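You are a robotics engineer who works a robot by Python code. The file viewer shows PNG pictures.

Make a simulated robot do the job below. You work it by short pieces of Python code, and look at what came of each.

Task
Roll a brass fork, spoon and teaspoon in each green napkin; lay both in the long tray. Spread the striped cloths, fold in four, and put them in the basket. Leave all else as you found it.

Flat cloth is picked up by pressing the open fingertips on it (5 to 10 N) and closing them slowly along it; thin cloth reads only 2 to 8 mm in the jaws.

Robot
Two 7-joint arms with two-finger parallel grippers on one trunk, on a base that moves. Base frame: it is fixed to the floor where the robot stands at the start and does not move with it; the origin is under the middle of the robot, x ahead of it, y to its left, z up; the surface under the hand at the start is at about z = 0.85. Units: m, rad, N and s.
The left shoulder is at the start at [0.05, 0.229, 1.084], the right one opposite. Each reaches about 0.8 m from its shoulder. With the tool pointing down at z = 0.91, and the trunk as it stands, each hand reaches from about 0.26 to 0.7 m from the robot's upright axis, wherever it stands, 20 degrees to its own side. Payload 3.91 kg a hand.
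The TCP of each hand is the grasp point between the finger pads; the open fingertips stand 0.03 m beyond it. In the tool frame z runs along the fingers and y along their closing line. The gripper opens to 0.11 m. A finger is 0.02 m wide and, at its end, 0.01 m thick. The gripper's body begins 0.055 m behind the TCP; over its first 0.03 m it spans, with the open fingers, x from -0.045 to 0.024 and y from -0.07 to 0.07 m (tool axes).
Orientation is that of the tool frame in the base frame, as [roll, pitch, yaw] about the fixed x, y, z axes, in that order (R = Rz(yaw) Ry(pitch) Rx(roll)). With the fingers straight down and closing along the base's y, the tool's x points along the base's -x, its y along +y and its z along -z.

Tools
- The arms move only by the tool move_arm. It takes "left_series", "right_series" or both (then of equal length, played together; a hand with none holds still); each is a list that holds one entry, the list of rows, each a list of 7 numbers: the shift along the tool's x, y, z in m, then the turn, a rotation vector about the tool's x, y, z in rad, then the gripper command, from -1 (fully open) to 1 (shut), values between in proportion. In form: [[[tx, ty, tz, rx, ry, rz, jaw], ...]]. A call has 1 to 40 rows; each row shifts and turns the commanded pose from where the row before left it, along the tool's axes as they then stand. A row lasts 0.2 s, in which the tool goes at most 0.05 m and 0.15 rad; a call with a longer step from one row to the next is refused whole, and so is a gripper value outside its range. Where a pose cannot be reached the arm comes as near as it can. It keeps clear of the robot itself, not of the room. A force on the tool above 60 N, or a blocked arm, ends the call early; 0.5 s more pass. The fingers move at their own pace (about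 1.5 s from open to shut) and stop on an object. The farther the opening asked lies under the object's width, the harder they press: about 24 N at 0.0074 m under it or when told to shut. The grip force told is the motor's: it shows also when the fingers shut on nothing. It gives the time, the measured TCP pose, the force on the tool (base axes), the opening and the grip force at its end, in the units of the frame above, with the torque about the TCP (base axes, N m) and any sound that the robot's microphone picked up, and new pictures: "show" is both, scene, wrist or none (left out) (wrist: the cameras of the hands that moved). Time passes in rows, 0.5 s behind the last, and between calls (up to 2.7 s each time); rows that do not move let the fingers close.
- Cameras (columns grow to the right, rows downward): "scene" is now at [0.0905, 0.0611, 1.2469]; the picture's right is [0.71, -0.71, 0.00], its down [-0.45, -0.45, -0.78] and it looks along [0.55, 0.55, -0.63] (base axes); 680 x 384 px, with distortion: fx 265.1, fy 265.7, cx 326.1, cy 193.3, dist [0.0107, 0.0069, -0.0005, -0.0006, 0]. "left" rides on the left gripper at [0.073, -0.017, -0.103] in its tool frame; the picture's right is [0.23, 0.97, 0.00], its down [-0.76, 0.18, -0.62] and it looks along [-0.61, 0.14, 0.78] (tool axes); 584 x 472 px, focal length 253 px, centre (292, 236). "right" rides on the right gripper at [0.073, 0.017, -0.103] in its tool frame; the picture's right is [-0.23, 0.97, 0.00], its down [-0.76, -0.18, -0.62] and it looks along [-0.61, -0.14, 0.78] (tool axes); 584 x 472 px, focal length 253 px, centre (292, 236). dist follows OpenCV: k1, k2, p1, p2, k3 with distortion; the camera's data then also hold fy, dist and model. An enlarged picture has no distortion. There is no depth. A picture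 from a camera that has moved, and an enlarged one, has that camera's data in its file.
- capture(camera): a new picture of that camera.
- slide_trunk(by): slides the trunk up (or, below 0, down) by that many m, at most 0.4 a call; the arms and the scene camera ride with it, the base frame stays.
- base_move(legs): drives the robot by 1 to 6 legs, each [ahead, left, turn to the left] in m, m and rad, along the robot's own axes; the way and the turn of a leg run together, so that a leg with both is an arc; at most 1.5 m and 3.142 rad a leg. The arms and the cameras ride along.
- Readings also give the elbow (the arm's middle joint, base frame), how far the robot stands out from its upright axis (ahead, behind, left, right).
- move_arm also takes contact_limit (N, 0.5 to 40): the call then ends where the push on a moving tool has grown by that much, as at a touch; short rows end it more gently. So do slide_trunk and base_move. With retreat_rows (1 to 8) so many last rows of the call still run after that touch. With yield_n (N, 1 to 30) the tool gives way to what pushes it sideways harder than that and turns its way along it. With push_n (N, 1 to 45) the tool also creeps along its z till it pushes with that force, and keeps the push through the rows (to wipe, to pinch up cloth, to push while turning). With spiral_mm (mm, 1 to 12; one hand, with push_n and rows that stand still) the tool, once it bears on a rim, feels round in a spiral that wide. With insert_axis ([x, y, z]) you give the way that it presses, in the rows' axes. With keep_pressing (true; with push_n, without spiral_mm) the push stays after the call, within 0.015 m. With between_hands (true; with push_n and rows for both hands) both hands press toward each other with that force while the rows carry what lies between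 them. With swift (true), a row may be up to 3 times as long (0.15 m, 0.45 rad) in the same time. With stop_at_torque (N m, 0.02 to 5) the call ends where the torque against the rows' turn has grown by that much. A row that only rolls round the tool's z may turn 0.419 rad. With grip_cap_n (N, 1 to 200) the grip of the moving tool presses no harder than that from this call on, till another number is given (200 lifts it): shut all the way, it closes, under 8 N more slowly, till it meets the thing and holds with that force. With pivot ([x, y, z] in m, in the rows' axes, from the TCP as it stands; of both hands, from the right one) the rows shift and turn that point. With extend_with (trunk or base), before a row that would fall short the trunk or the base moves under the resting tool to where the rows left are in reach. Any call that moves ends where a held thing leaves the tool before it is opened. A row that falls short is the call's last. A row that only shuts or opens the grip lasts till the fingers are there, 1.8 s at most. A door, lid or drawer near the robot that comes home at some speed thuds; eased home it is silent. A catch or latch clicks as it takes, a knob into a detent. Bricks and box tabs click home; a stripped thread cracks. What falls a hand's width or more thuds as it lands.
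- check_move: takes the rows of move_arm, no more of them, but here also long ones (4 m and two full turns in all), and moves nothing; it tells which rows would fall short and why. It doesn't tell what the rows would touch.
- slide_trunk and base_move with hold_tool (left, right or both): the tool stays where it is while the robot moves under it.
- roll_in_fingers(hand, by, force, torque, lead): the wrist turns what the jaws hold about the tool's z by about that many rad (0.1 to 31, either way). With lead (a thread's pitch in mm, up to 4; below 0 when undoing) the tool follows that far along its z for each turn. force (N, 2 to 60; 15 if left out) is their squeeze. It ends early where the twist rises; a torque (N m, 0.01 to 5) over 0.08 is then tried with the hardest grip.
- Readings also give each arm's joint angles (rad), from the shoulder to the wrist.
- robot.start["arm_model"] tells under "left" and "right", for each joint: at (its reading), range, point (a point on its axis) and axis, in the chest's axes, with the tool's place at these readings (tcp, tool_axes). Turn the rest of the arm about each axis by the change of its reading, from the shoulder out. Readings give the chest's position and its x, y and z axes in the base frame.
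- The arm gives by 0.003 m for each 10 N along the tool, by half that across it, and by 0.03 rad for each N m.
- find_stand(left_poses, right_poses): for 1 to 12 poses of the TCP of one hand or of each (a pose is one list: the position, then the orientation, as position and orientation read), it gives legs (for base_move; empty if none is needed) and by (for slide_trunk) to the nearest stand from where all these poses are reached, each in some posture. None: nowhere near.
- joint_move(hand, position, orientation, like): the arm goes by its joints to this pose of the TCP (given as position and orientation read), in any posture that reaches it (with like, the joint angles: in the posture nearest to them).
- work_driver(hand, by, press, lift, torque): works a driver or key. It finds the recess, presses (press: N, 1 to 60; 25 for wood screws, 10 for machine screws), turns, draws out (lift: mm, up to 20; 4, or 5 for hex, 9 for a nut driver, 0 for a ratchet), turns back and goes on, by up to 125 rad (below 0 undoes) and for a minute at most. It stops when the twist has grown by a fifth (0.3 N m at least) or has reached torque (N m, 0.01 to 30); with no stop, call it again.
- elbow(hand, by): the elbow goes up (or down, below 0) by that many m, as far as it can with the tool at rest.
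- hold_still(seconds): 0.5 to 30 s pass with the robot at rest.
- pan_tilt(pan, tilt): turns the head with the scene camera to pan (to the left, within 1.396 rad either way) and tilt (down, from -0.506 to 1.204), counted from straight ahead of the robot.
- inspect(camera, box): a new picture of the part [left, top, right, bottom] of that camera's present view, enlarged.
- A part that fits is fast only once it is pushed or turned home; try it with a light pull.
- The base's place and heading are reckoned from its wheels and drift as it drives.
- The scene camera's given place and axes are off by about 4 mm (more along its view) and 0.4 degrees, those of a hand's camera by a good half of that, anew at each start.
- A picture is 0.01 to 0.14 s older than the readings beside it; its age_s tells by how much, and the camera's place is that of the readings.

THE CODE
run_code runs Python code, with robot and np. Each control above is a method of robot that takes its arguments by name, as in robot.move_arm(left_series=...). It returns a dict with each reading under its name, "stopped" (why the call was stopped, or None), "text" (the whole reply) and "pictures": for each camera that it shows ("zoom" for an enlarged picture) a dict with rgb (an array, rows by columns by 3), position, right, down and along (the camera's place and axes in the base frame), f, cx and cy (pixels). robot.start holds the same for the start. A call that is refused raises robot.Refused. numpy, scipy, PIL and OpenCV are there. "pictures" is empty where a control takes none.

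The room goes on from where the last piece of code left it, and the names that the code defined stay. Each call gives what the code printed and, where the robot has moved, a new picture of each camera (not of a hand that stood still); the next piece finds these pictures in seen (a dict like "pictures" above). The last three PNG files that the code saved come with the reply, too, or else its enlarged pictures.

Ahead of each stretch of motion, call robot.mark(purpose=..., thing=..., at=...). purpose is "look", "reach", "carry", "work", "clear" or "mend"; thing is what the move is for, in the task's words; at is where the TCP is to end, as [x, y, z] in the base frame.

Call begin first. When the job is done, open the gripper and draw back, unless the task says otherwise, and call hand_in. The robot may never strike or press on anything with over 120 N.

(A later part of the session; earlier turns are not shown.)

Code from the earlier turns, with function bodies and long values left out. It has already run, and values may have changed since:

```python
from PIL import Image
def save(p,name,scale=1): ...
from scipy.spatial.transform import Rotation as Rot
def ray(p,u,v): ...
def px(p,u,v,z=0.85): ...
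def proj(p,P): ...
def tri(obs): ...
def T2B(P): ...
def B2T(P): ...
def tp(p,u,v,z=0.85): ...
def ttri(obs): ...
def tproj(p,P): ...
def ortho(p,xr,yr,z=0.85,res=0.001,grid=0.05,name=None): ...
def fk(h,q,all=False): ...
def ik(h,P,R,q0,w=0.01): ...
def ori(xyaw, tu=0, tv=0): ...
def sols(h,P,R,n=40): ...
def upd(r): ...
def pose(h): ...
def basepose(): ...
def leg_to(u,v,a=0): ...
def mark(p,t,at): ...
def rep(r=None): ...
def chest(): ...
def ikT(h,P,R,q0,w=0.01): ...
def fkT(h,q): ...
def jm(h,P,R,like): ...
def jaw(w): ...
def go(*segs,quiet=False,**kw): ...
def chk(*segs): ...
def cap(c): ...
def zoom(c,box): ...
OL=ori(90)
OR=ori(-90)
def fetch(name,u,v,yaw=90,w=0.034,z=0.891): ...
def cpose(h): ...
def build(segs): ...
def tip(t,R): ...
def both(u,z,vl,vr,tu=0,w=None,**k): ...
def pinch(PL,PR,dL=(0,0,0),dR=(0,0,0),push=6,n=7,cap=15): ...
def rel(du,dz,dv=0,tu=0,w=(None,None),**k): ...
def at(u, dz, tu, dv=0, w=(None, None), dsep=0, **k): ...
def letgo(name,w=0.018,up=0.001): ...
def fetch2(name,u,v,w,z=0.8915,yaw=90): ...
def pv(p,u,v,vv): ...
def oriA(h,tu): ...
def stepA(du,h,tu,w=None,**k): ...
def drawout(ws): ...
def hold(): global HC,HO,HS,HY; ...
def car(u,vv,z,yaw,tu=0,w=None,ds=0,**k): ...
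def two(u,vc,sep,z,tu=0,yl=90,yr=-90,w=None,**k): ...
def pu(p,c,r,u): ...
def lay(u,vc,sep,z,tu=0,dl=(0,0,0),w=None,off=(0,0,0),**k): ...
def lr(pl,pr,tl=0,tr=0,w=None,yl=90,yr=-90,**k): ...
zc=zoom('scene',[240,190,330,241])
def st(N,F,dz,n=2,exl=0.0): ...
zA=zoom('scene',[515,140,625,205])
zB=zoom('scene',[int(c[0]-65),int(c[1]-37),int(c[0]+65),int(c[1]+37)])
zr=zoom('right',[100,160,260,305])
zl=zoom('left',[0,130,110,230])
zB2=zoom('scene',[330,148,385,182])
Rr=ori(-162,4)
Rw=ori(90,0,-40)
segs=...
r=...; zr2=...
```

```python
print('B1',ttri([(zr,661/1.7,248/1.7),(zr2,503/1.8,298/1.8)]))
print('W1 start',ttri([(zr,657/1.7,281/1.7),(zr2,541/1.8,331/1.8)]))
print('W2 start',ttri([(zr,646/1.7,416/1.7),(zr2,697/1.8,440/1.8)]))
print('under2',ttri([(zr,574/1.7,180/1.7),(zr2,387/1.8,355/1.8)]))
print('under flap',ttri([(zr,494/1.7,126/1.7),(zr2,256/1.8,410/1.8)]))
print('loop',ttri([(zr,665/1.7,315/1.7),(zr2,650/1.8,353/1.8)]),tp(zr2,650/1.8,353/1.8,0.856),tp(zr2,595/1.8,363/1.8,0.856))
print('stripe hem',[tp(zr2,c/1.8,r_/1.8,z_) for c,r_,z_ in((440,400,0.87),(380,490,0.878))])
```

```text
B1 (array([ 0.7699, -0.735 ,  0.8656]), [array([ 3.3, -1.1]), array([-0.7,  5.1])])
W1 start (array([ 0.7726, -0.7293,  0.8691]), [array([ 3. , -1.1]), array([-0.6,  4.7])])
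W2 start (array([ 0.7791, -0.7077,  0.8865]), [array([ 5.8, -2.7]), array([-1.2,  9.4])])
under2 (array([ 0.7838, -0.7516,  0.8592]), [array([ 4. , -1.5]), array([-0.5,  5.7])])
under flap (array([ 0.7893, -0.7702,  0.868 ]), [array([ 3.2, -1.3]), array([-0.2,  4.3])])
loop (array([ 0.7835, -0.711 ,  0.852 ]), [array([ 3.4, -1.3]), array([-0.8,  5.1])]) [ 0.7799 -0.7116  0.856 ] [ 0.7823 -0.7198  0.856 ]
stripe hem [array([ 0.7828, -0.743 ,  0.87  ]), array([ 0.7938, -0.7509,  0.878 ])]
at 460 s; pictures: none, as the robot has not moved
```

```python
Rr=ori(-162,2)
go(dict(R=(tip((0.7765,-0.7328,0.885),Rr),Rr,0.042),n=3),dict(R=(tip((0.777,-0.7328,0.8655),Rr),Rr,0.042),n=3),dict(R=(None,None,0.0),n=7,ramp=True),dict(R=(None,),n=2),grip_cap_n=22)
zr2=zoom('right',[200,110,380,256]);save(zr2,'zr2.png',1.4)
```

```text
left [ 0.5703 -0.3087  1.0002] xyaw 90 z [ 0.   -0.64 -0.76] w 0.0503 g 0.1 F [-0.2 -0.7 -0.1] q [ 1.17  1.35 -1.4   2.1   1.97 -0.99 -1.02]
right [ 0.7754 -0.7329  0.8952] xyaw -162 z [ 0.04  0.01 -1.  ] w 0.0022 g 24.0 F [-0.  -0.4 -0.7] q [ 1.48  0.52 -1.88  1.18  1.61 -1.18  0.35]
  > right joints allow a turn about the tool's z of: [2.618, -3.316]
at 465 s; pictures: scene, right, zr2.png
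```

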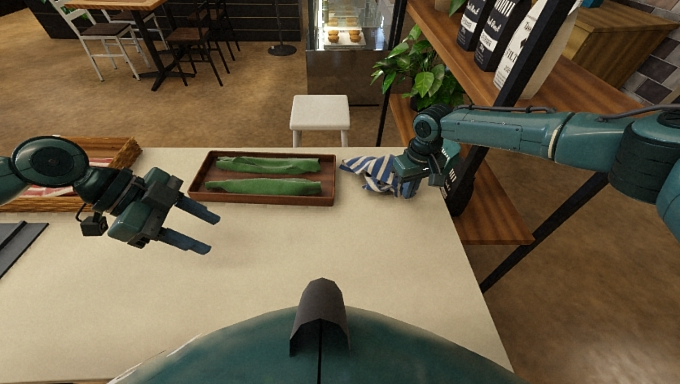

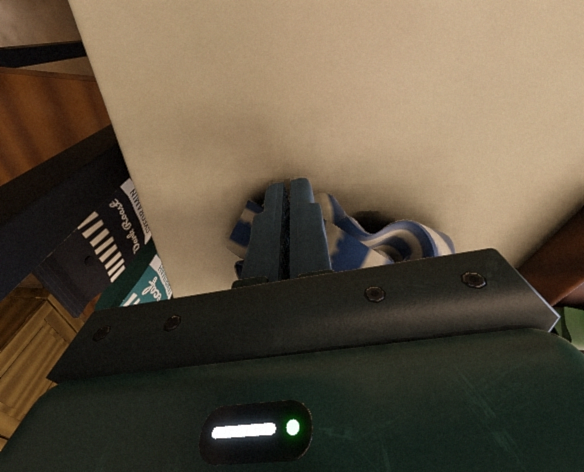

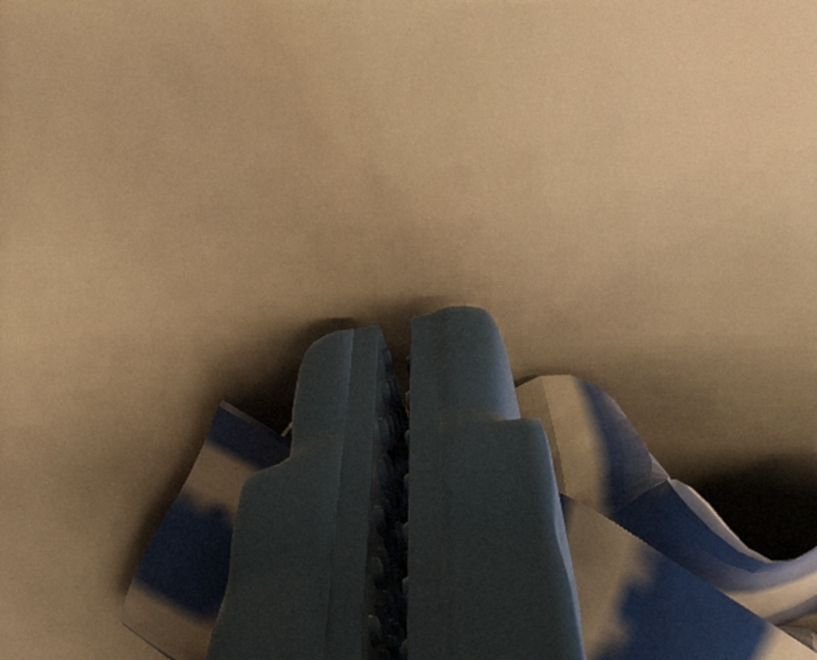

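```python
mark('work','blue striped cloth',(0.57,-0.63,1.28))
R1=ori(-150);R2=ori(-120)
segs=[dict(R=(tip((0.76,-0.735,0.95),R1),R1),n=4),dict(R=(tip((0.68,-0.715,1.10),R2),R2),n=7),dict(R=(tip((0.59,-0.66,1.24),OR),OR),n=7),dict(R=(tip((0.57,-0.63,1.26),OR),OR),n=3),dict(R=(None,),n=2)]
r=chk(*segs)
if 'every row' in r['text']:
    go(*segs)
    s=cap('scene');save(s,'s.png',2)
```

```text
23 every row is in reach
left [ 0.5702 -0.3089  0.9997] xyaw 90 z [ 0.01 -0.64 -0.77] w 0.0503 g 0.1 F [-0.4 -0.7 -0.4] q [ 1.17  1.35 -1.4   2.1   1.97 -0.99 -1.02]
right [ 0.5716 -0.629   1.2909] xyaw -90 z [-0.01 -0.   -1.  ] w 0.0022 g 24.6 F [-0.2 -0.2 -0.8] q [ 2.24  0.56 -1.54  1.73  2.21 -1.84 -0.3 ]
  > right joints allow a turn about the tool's z of: [3.84, -2.793]
at 470 s; pictures: scene, right, s.png
```

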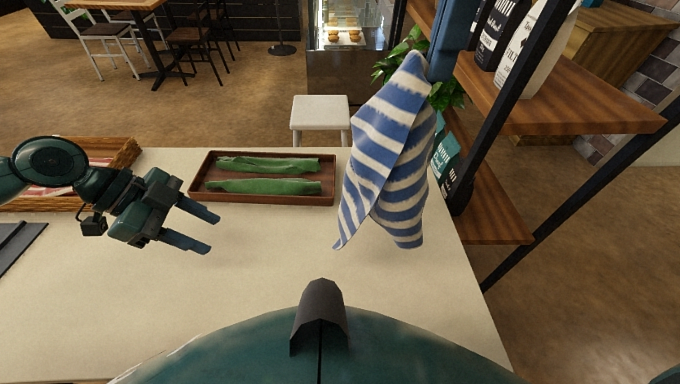

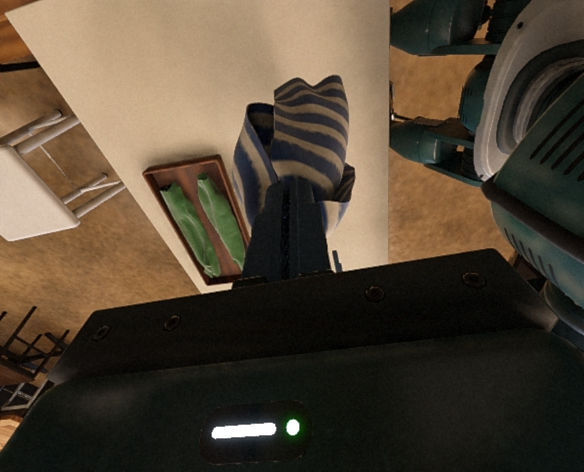

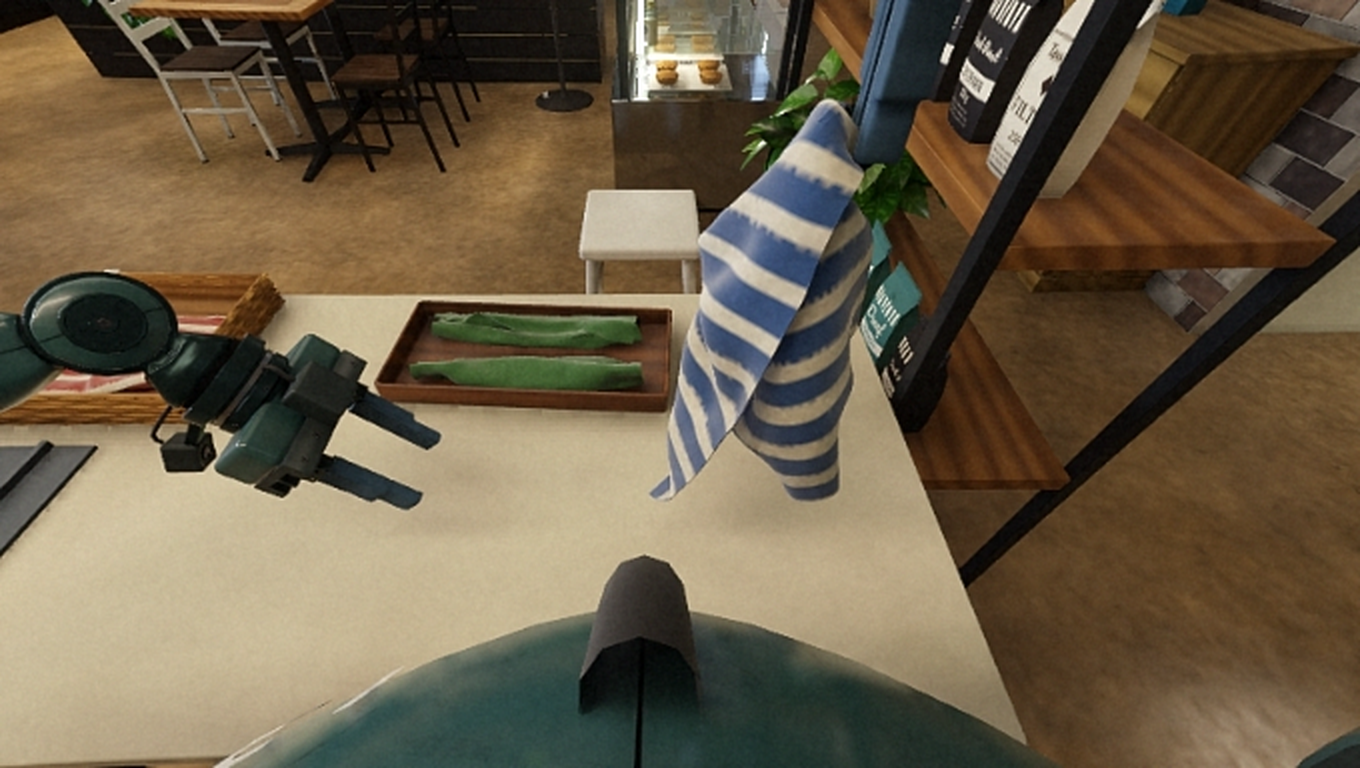

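```python
l=cap('left');save(l,'l.png',1.8)
zs=zoom('scene',[300,160,440,265]);save(zs,'zs.png',1.8)
zt=zoom('scene',[340,35,480,130]);save(zt,'zt.png',1.3)
```

```text
at 474 s; pictures: l.png, zs.png, zt.png
```

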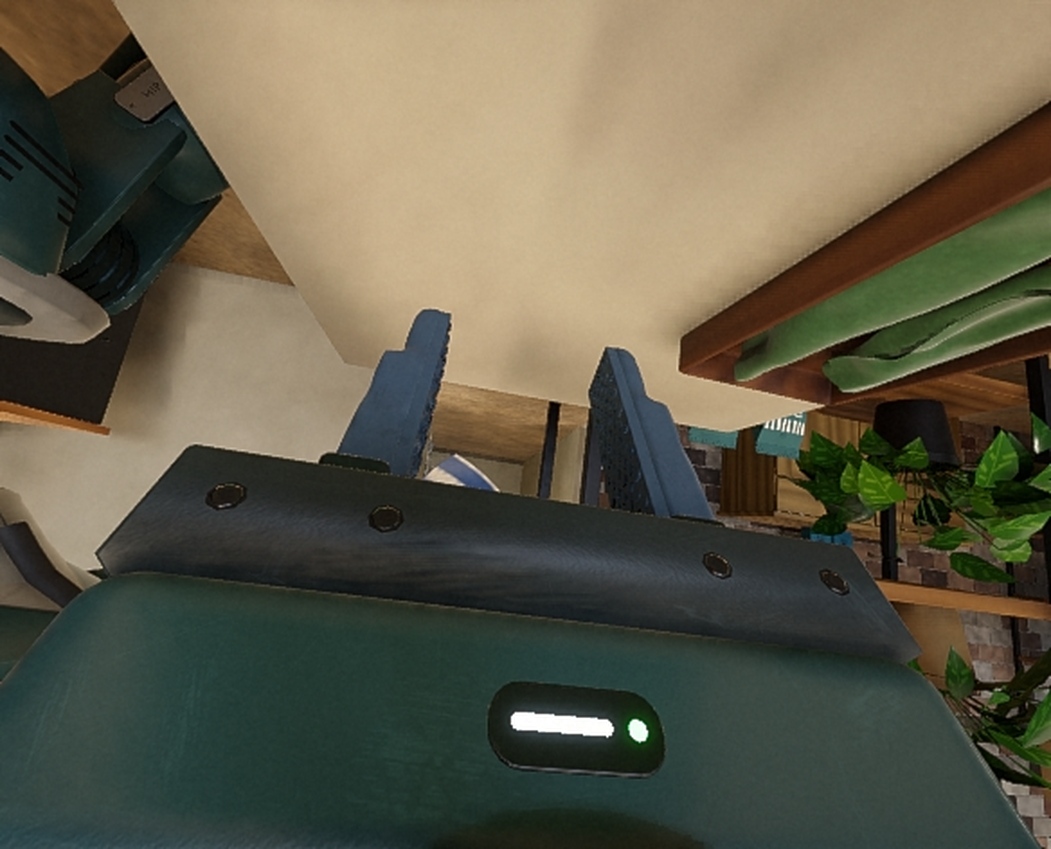

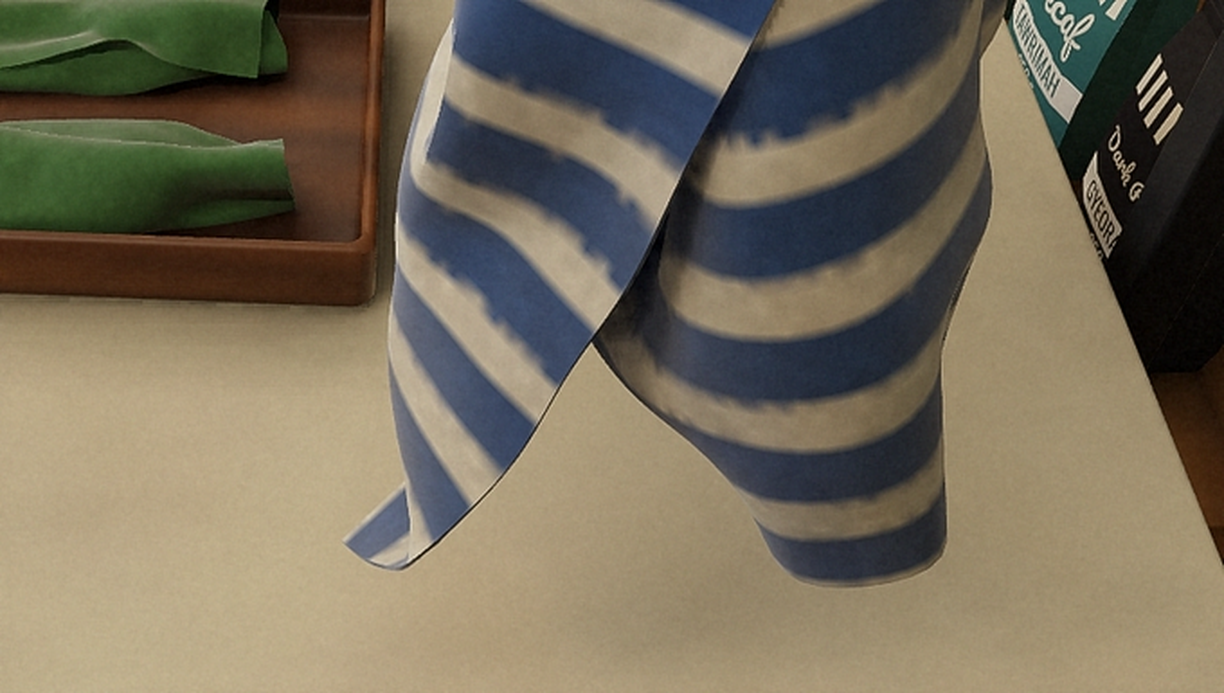

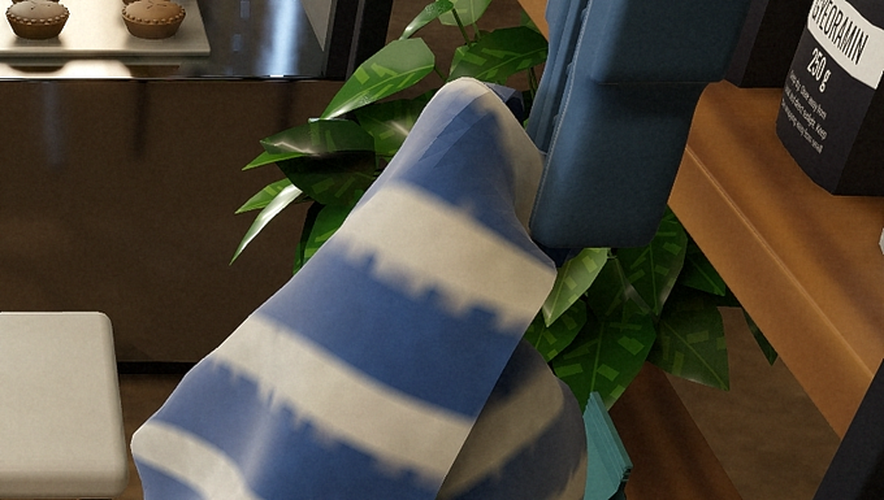

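```python
zl=zoom('left',[215,225,305,298]);save(zl,'zl.png',1.6)
print('B2',ttri([(zs,343/1.8,542/1.8),(l,456/1.8,455/1.8)]))
r=cap('right');zr=zoom('right',[215,60,375,270]);save(zr,'zr.png',1.6)
```

```text
B2 (array([ 0.5538, -0.528 ,  0.9892]), [array([ 0.2, -3. ]), array([-0.7, -0.6])])
at 474 s; pictures: zl.png, zr.png
```

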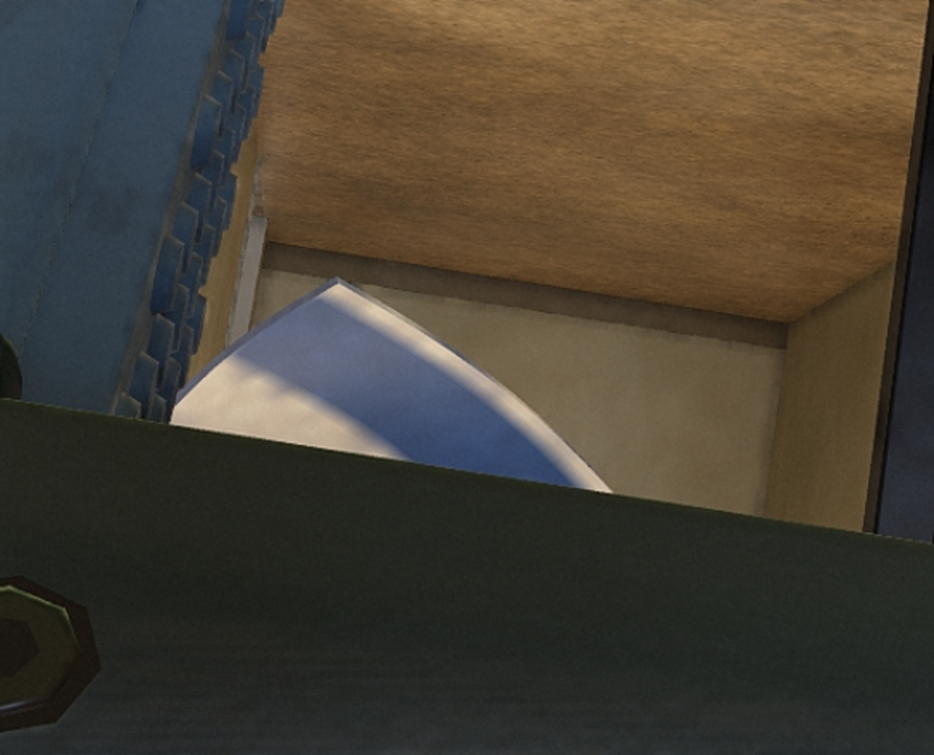

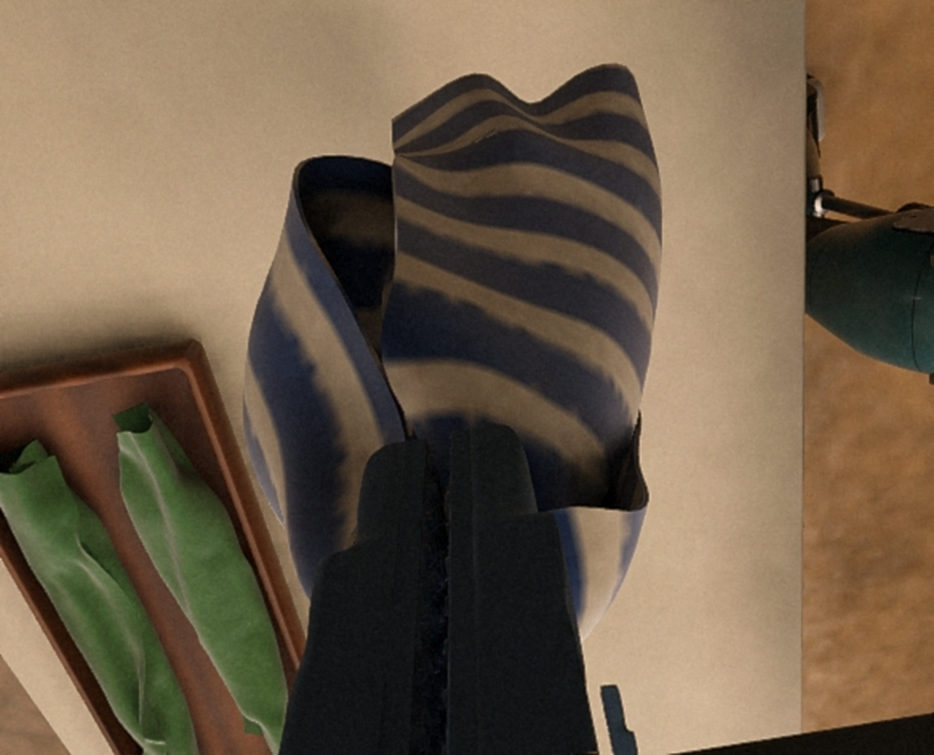

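```python
P0,_=ttri([(zs,343/1.8,542/1.8),(zl,338/1.6,278/1.6)]);print(P0,_)
P1,_=ttri([(zs,366/1.8,561/1.8),(zl,226/1.6,355/1.6)]);print(P1,_)
for zlp in ((460,357),(540,420),(610,491)):
    best=min(((np.abs(np.concatenate(ttri([(zs,(343+62*t)/1.8,(542-57*t)/1.8),(zl,zlp[0]/1.6,zlp[1]/1.6)])[1])-np.concatenate(ttri([(zs,343/1.8,542/1.8),(zl,338/1.6,278/1.6)])[1])).sum(),t) for t in np.linspace(0.1,2,60)))
    t=best[1];P2=ttri([(zs,(343+62*t)/1.8,(542-57*t)/1.8),(zl,zlp[0]/1.6,zlp[1]/1.6)])[0];print(best,P2,P2-P0)
    if zlp[0]==460: P2a=P2
e1=(P1-P0)/np.linalg.norm(P1-P0);e2=(P2a-P0)/np.linalg.norm(P2a-P0);print(e1,e2,np.degrees(np.arccos(e1@e2)),np.linalg.norm(P1-P0))
n=np.cross(e1,e2);n/=np.linalg.norm(n);d=(e1+e2)/np.linalg.norm(e1+e2);print('n',n,'diag',d)
# further along the cross hem, by stripe spacing along the viewing rays
cam=B2T(zs['position']);prev=P1;
for c,r_,step in ((412,562,0.0145),(432,545,0.02),(472,506,0.017)):
    a=tp(zs,c/1.8,r_/1.8,0.9);ray=(a-cam)/np.linalg.norm(a-cam);t0=(prev-cam)@ray;dd=np.linalg.norm(cam+t0*ray-prev);h=np.sqrt(max(step**2-dd**2,0));prev=cam+(t0-h)*ray;print(prev)
```

```text
[ 0.5488 -0.5278  0.9911] [array([-0.3,  4.4]), array([7.2, 6.4])]
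[ 0.5365 -0.533   1.0026] [array([-0.4,  4.6]), array([7.3, 6.3])]
(np.float64(0.8999999999999992), np.float64(1.2915254237288136)) [ 0.5668 -0.5483  0.9967] [ 0.018  -0.0205  0.0056]
(np.float64(16.6), np.float64(2.0)) [ 0.5782 -0.5599  1.0015] [ 0.0294 -0.0321  0.0104]
(np.float64(76.4), np.float64(2.0)) [ 0.5838 -0.5595  1.0058] [ 0.035  -0.0317  0.0147]
[-0.6979 -0.2951  0.6525] [ 0.6463 -0.7361  0.2011] 95.89401128313415 0.017623280057923334
n [0.4232 0.5651 0.7082] diag [-0.0385 -0.7697  0.6372]
[ 0.533  -0.5438  1.0117]
Traceback (most recent call last):
  File "code151", line 12, in <module>
    a=tp(zs,c/1.8,r_/1.8,0.9);ray=(a-cam)/np.linalg.norm(a-cam);t0=(prev-cam)@ray;dd=np.linalg.norm(cam+t0*ray-prev);h=np.sqrt(max(step**2-dd**2,0));prev=cam+(t0-h)*ray;print(prev)
  File "code5", line 10, in tp
    def tp(p,u,v,z=0.85): return B2T(px(p,u,v,z))
                                     ~~^^^^^^^^^
  File "code3", line 12, in px
    d=ray(p,u,v);o=np.array(p['position']);return o+d*(z-o[2])/d[2]
TypeError: 'numpy.ndarray' object is not callable
at 474 s; pictures: none, as the robot has not moved
```

```python
import linecache
src=''.join(linecache.getlines('code3'))
exec(src[src.index('def ray'):src.index('def px')])
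def frame(zv,yv):
    zv=np.array(zv,float);zv/=np.linalg.norm(zv);yv=np.array(yv,float);yv-=zv*(yv@zv);yv/=np.linalg.norm(yv);return np.stack([np.cross(yv,zv),yv,zv],1)
Rg=frame((0.2,-0.98,0.03),n);print(Rg)
Tg=P0+0.022*Rg[:,2]-0.005*Rg[:,0]+0.007*Rg[:,1]
Rm=(Rot.from_matrix(pose('left')[1])*Rot.from_rotvec(0.6*Rot.from_matrix(pose('left')[1].T@Rg).as_rotvec())).as_matrix()
segs=[dict(L=((0.545,-0.385,1.005),Rm,0.055),n=5),dict(L=(tip(Tg-0.06*Rg[:,2],Rg),Rg,0.055),n=5)]
r=chk(*segs,dict(L=(tip(Tg,Rg),Rg,0.055),n=3))
if 'every row' in r['text']:
    mark('reach','blue striped cloth',tip(Tg,Rg))
    go(*segs)
    zl=zoom('left',[190,90,410,268]);save(zl,'zl.png',1.6)
    zs=zoom('scene',[280,190,400,270]);save(zs,'zs.png',1.6)
```

```text
[[ 0.7946  0.5733  0.1999]
 [ 0.1441  0.1417 -0.9794]
 [-0.5898  0.807   0.03  ]]
14 every row is in reach
left [ 0.5343 -0.4609  0.9974] xyaw 10 z [ 0.2  -0.98  0.03] w 0.0551 g 0.1 F [-1.4 -0.5 -0.8] q [ 0.14  0.94 -0.78  2.13  2.53 -0.48 -2.74]
right [ 0.5718 -0.6292  1.2906] xyaw -90 z [-0.01 -0.   -1.  ] w 0.0022 g 23.9 F [-0.1 -0.4 -0.8] q [ 2.24  0.56 -1.54  1.73  2.21 -1.84 -0.3 ]
  > left joints allow a turn about the tool's z of: [0.698, -5.934]
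at 477 s; pictures: scene, left, zl.png, zs.png
```

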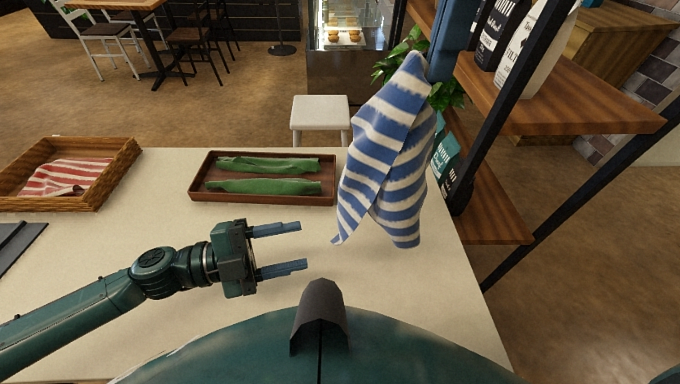

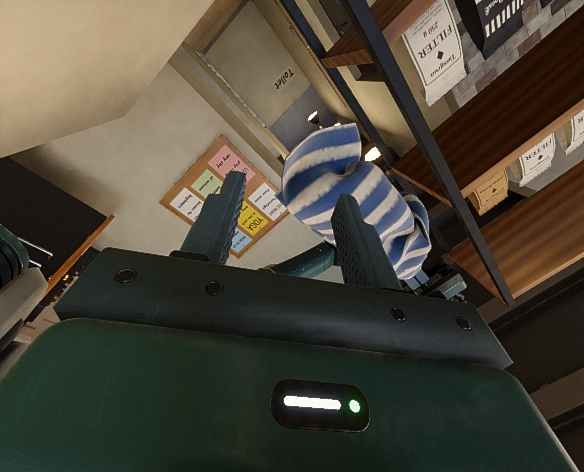

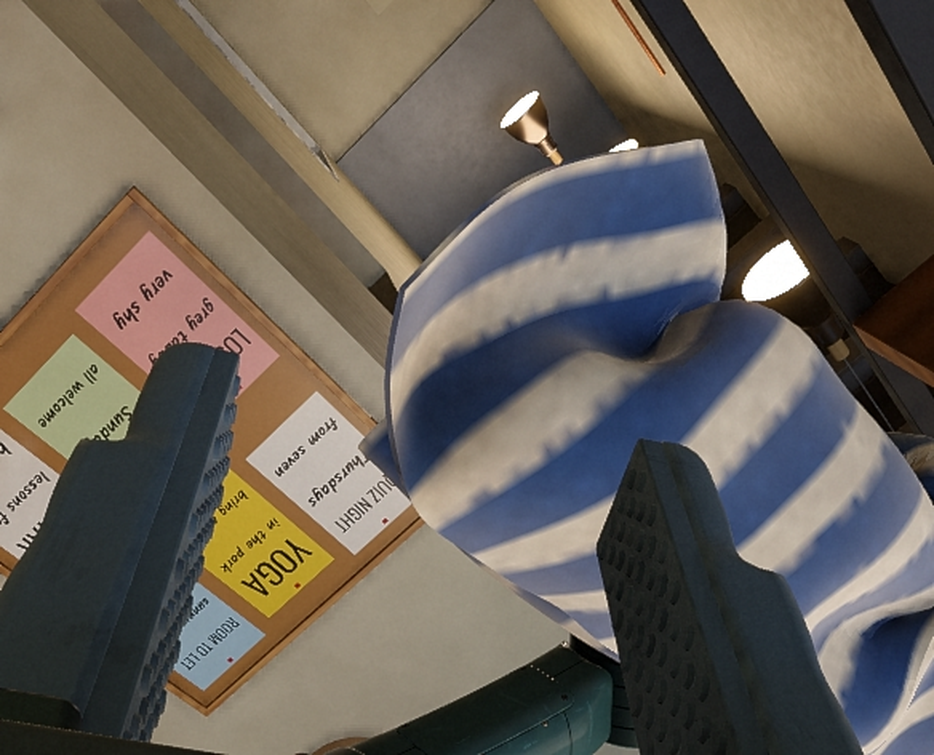

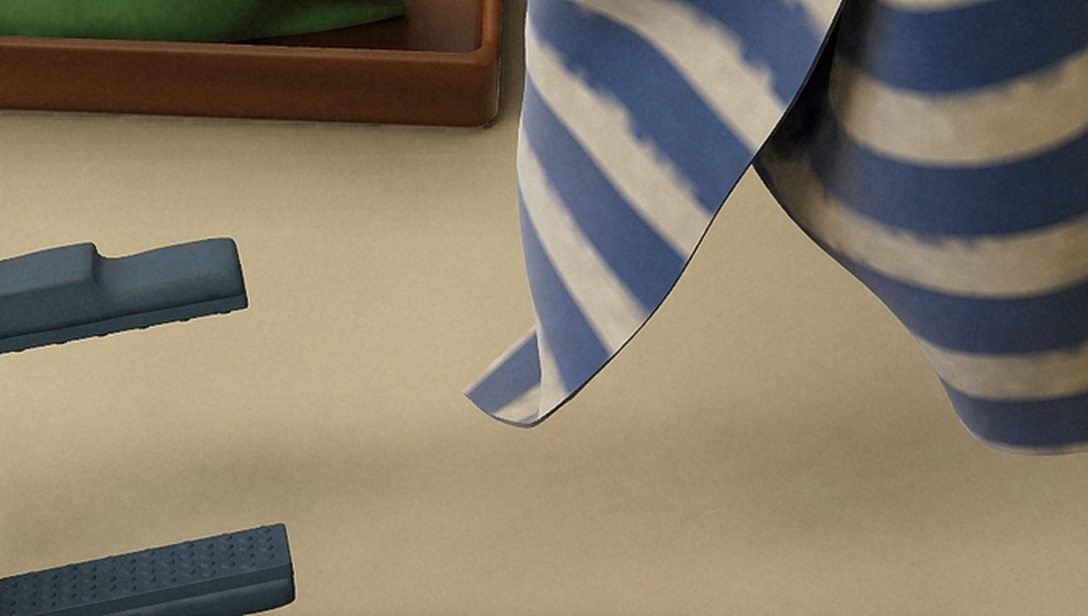

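```python
Pt,Rt=pose('left');Tt=Pt+0.03*Rt[:,2]
P,e=ttri([(zs,464/1.6,395/1.6),(zl,400/1.6,290/1.6)]);print(P,e,'in tool',Rt.T@(P-Tt))
Pb,e=ttri([(zs,496/1.6,418/1.6),(zl,389/1.6,378/1.6)]);print(Pb,e,'in tool',Rt.T@(Pb-Tt))
zl=zoom('left',[240,115,360,212]);save(zl,'zl.png',1.3)
zs=zoom('scene',[305,215,385,260]);save(zs,'zs.png',1.3)
```

```text
[ 0.5502 -0.5287  0.9916] [array([0.6, 6.1]), array([ 7.6, -1.5])] in tool [ 0.0061 -0.0051  0.0395]
[ 0.5377 -0.535   1.0034] [array([0.4, 5.5]), array([ 6.1, -1.3])] in tool [-0.0117 -0.0037  0.0434]
at 477 s; pictures: zl.png, zs.png
```

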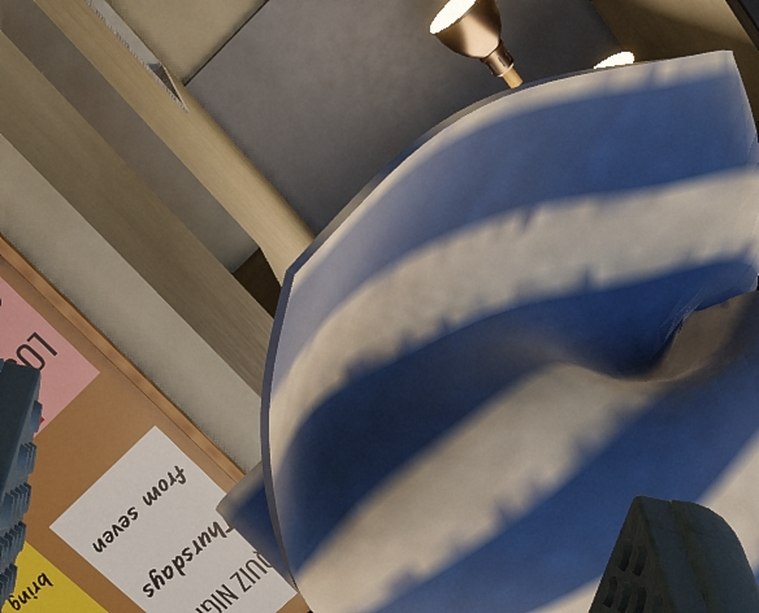

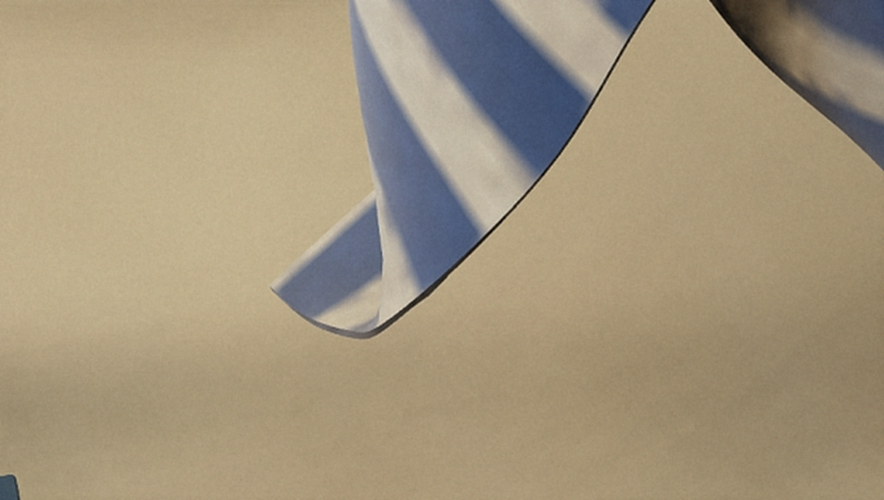

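```python
Tg=Tt+Rt@np.array((-0.001,0.0,0.061))
go(dict(L=(tip(Tg,Rg),Rg,0.04),n=5),dict(L=(None,None,0.0),n=5,ramp=True),dict(L=(None,),n=2),grip_cap_n=22)
zl=zoom('left',[220,120,380,249]);save(zl,'zl.png',1.2)
zs=zoom('scene',[290,200,400,270]);save(zs,'zs.png',1.3)
```

```text
left [ 0.5452 -0.5209  1.0001] xyaw 10 z [ 0.2  -0.98  0.03] w 0.0019 g 12.1 F [-1.3 -0.7 -0.6] q [ 0.28  0.77 -0.92  2.09  2.25 -0.38 -2.5 ]
right [ 0.5717 -0.6291  1.2906] xyaw -90 z [-0.01 -0.   -1.  ] w 0.0022 g 23.7 F [-0.1 -0.1 -0.9] q [ 2.24  0.56 -1.54  1.73  2.21 -1.84 -0.3 ]
  > left joints allow a turn about the tool's z of: [0.698, -5.934]
at 485 s; pictures: scene, left, zl.png, zs.png
```

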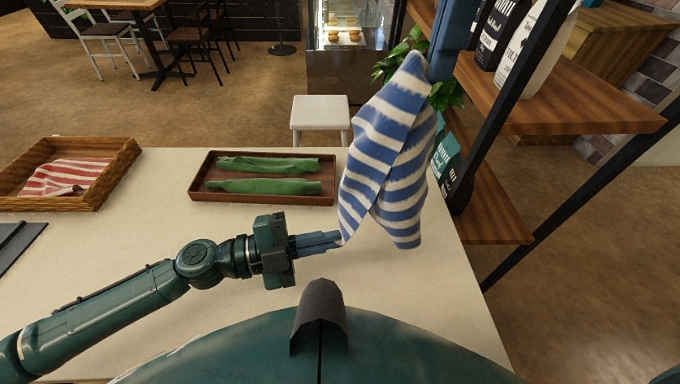

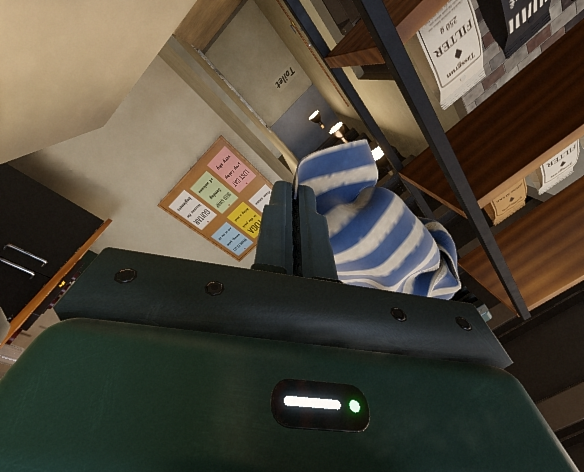

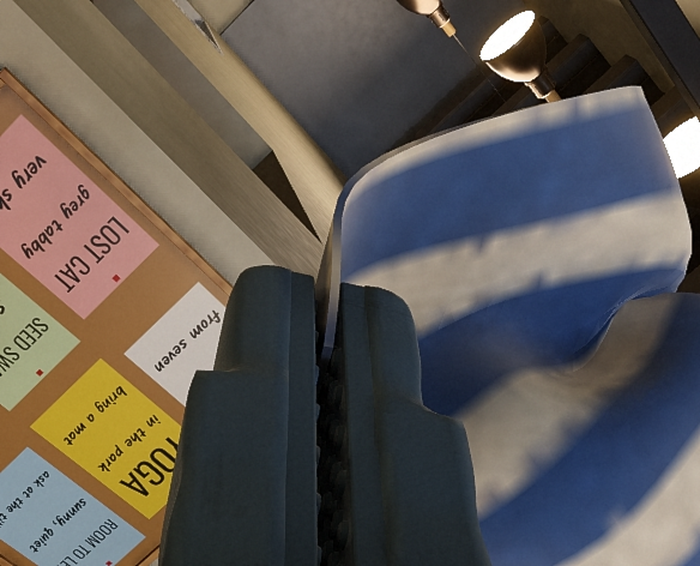

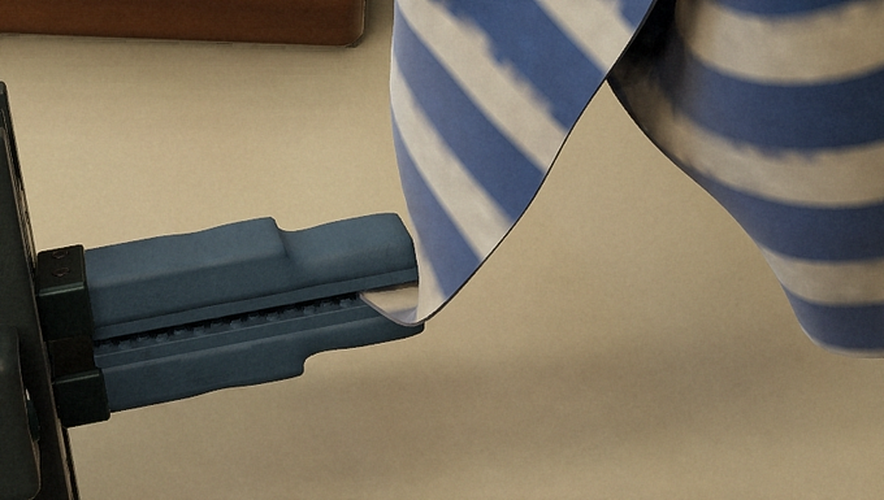

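```python
mark('work','blue striped cloth',(0.53,-0.36,1.24))
def slerp(Ra,Rb,t): return (Rot.from_matrix(Ra)*Rot.from_rotvec(t*Rot.from_matrix(Ra.T@Rb).as_rotvec())).as_matrix()
Ra=slerp(Rg,OL,0.33);Rb=slerp(Rg,OL,0.7)
segs=[dict(L=(tip((0.55,-0.475,1.04),Ra),Ra),R=(tip((0.565,-0.632,1.255),OR),OR),n=5),dict(L=(tip((0.54,-0.395,1.12),Rb),Rb),R=(tip((0.553,-0.636,1.24),OR),OR),n=5),lr((0.53,-0.36,1.215),(0.53,-0.64,1.215),n=5),dict(L=(None,),R=(None,),n=1)]
r=chk(*segs)
if 'every row' in r['text']:
    go(*segs)
    s=cap('scene');save(s,'s.png',2)
```

```text
16 left hand would fall short: row 7 (row 7: joint 4 at its end (1 is at the shoulder); short by 0.012 m and 0.07 rad; another posture of the arm reaches the last pose; with extend_with the robot looks for a place from which the rows are in reach)
at 485 s; pictures: scene
```

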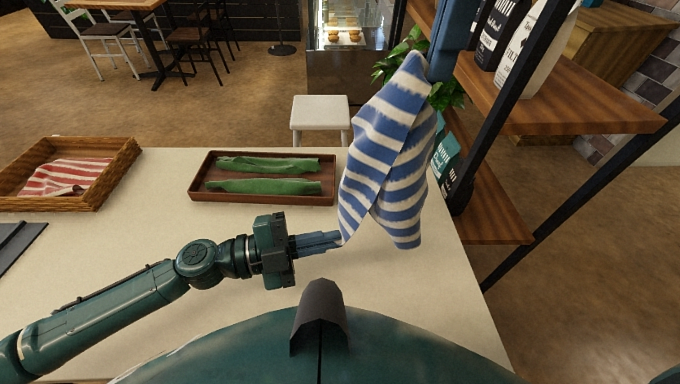

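```python
segs=[dict(L=(tip((0.585,-0.475,1.04),Ra),Ra),R=(tip((0.585,-0.632,1.255),OR),OR),n=5),dict(L=(tip((0.58,-0.395,1.12),Rb),Rb),R=(tip((0.58,-0.636,1.24),OR),OR),n=5),lr((0.55,-0.36,1.215),(0.55,-0.64,1.215),n=5),dict(L=(None,),R=(None,),n=1)]
r=chk(*segs)
if 'every row' in r['text']:
    go(*segs)
    s=cap('scene');save(s,'s.png',2)
```

```text
16 every row is in reach
left [ 0.5507 -0.3606  1.2454] xyaw 90 z [-0.  0. -1.] w 0.0019 g 11.4 F [-0.1 -0.4 -0.3] q [ 1.9   0.74 -1.21  1.98  2.06 -1.98 -0.18]
right [ 0.5569 -0.6403  1.2487] xyaw -90 z [ 0. -0. -1.] w 0.0022 g 24.3 F [-0.4  0.1 -0.9] q [ 2.2   0.64 -1.57  1.91  2.17 -1.75 -0.25]
  > left joints allow a turn about the tool's z of: [2.793, -3.84]
  > right joints allow a turn about the tool's z of: [3.84, -2.793]
at 489 s; pictures: scene, right, left, s.png
```

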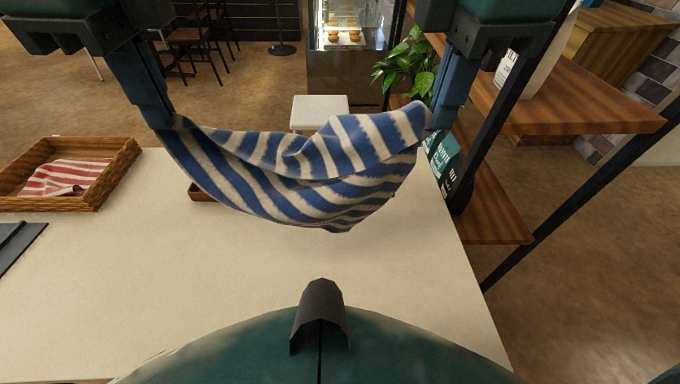

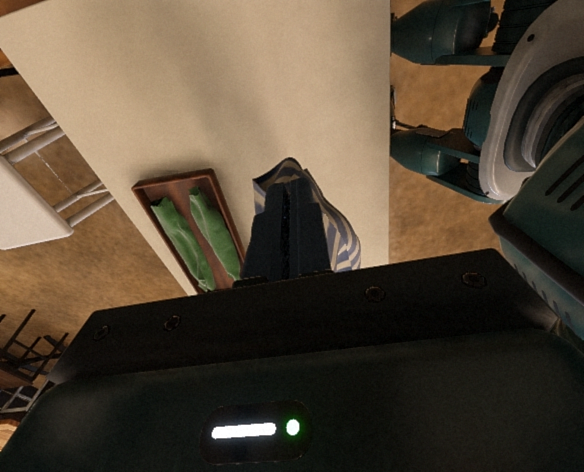

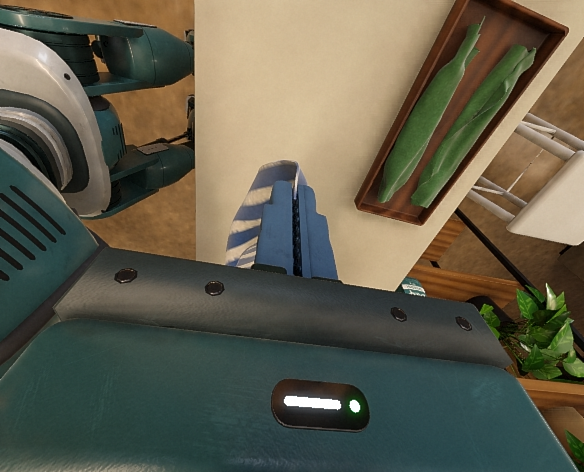

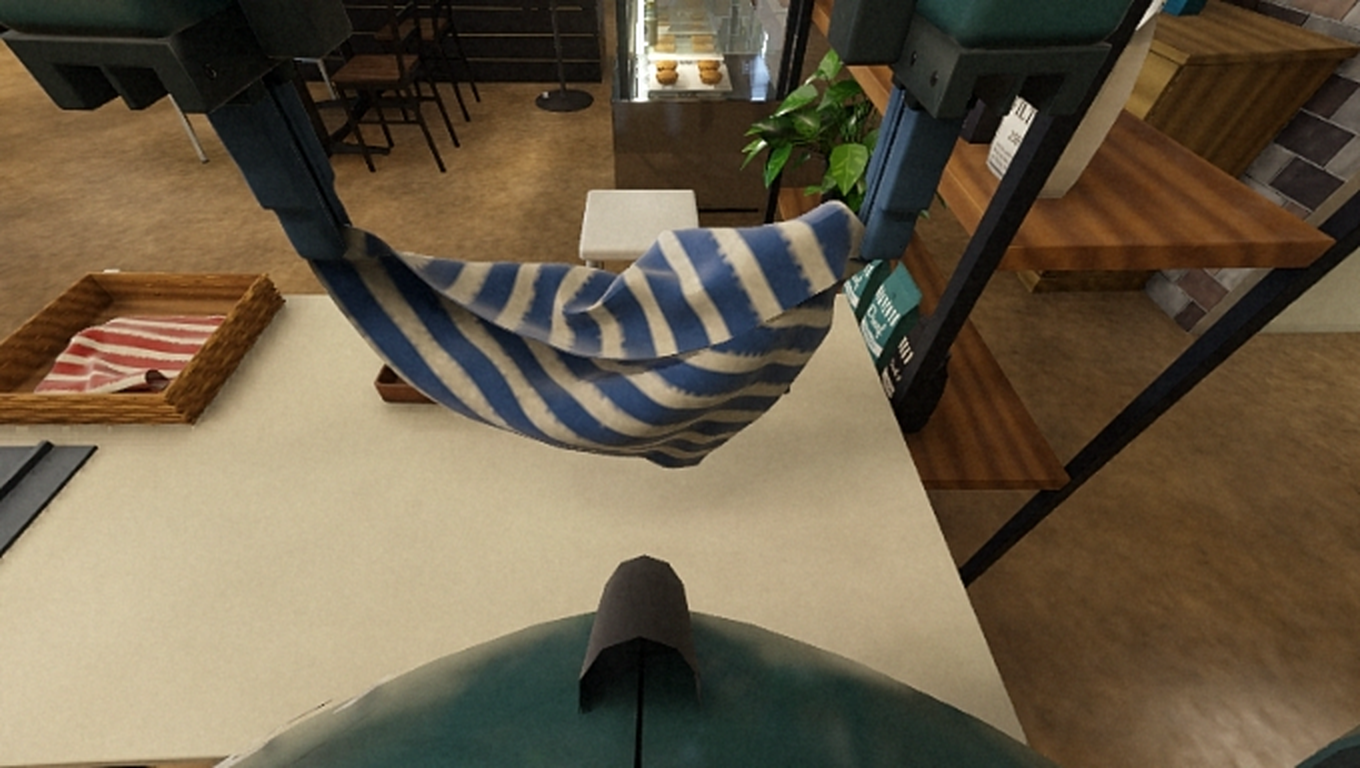

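```python
zs=zoom('scene',[290,85,470,245]);save(zs,'zs.png',2)
zr=zoom('right',[220,130,380,280]);save(zr,'zr.png',1.6)
zl=zoom('left',[200,140,360,280]);save(zl,'zl.png',1.3)
```

```text
at 490 s; pictures: zs.png, zr.png, zl.png
```

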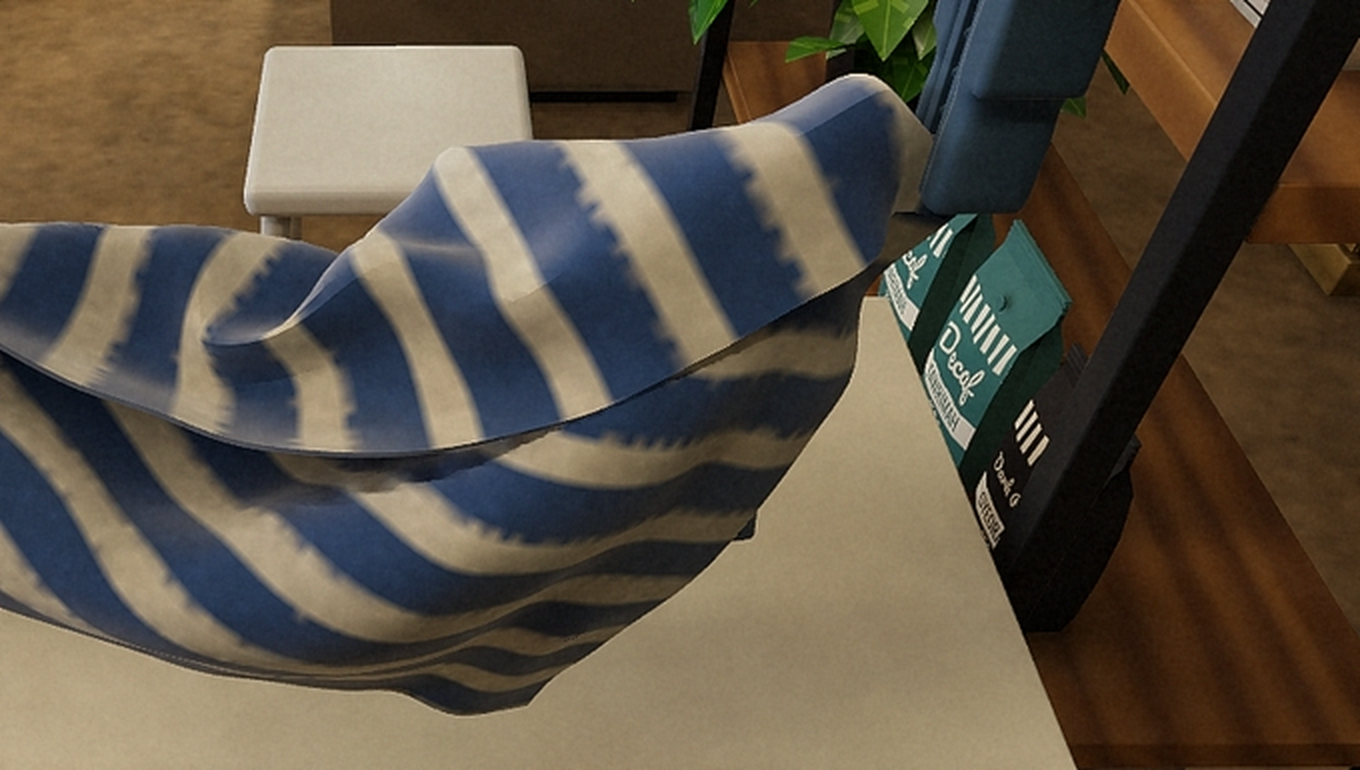

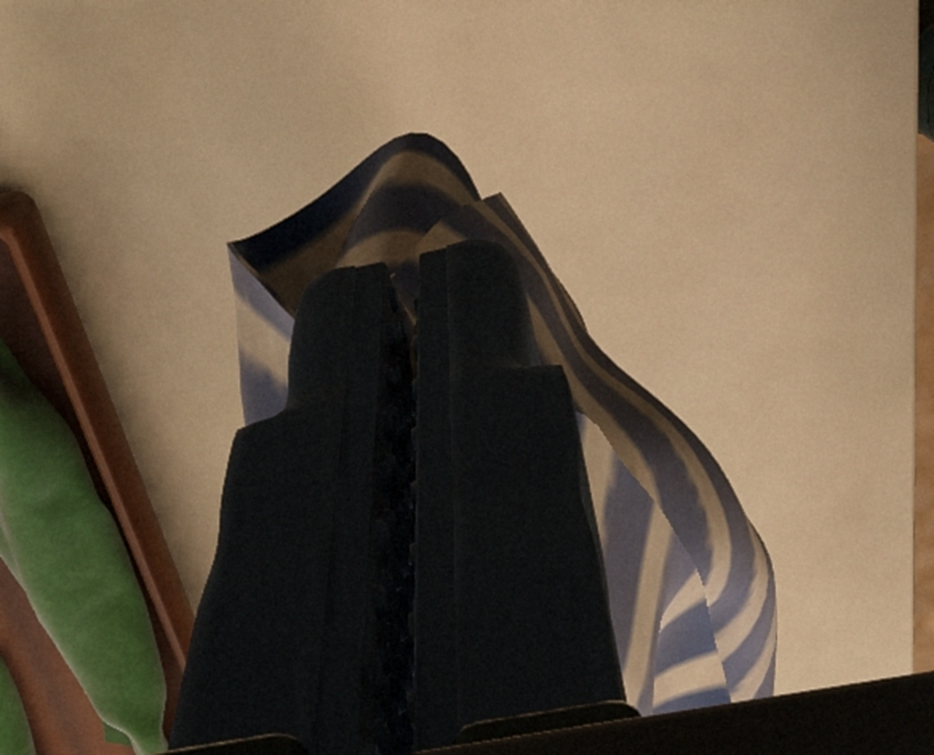

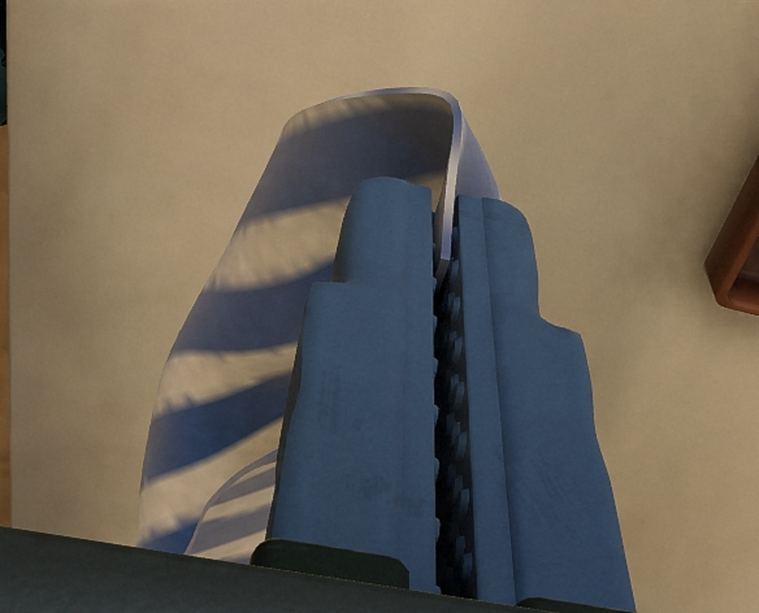

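```python
zs=zoom('scene',[395,95,465,160]);save(zs,'zs.png',2)
zr=zoom('right',[262,160,322,230]);im=zr['rgb'].astype(float);Image.fromarray(np.clip(255*(im/255)**0.5,0,255).astype(np.uint8)).resize((876,708)).save('zr.png')
```

```text
at 490 s; pictures: zs.png, zr.png
```

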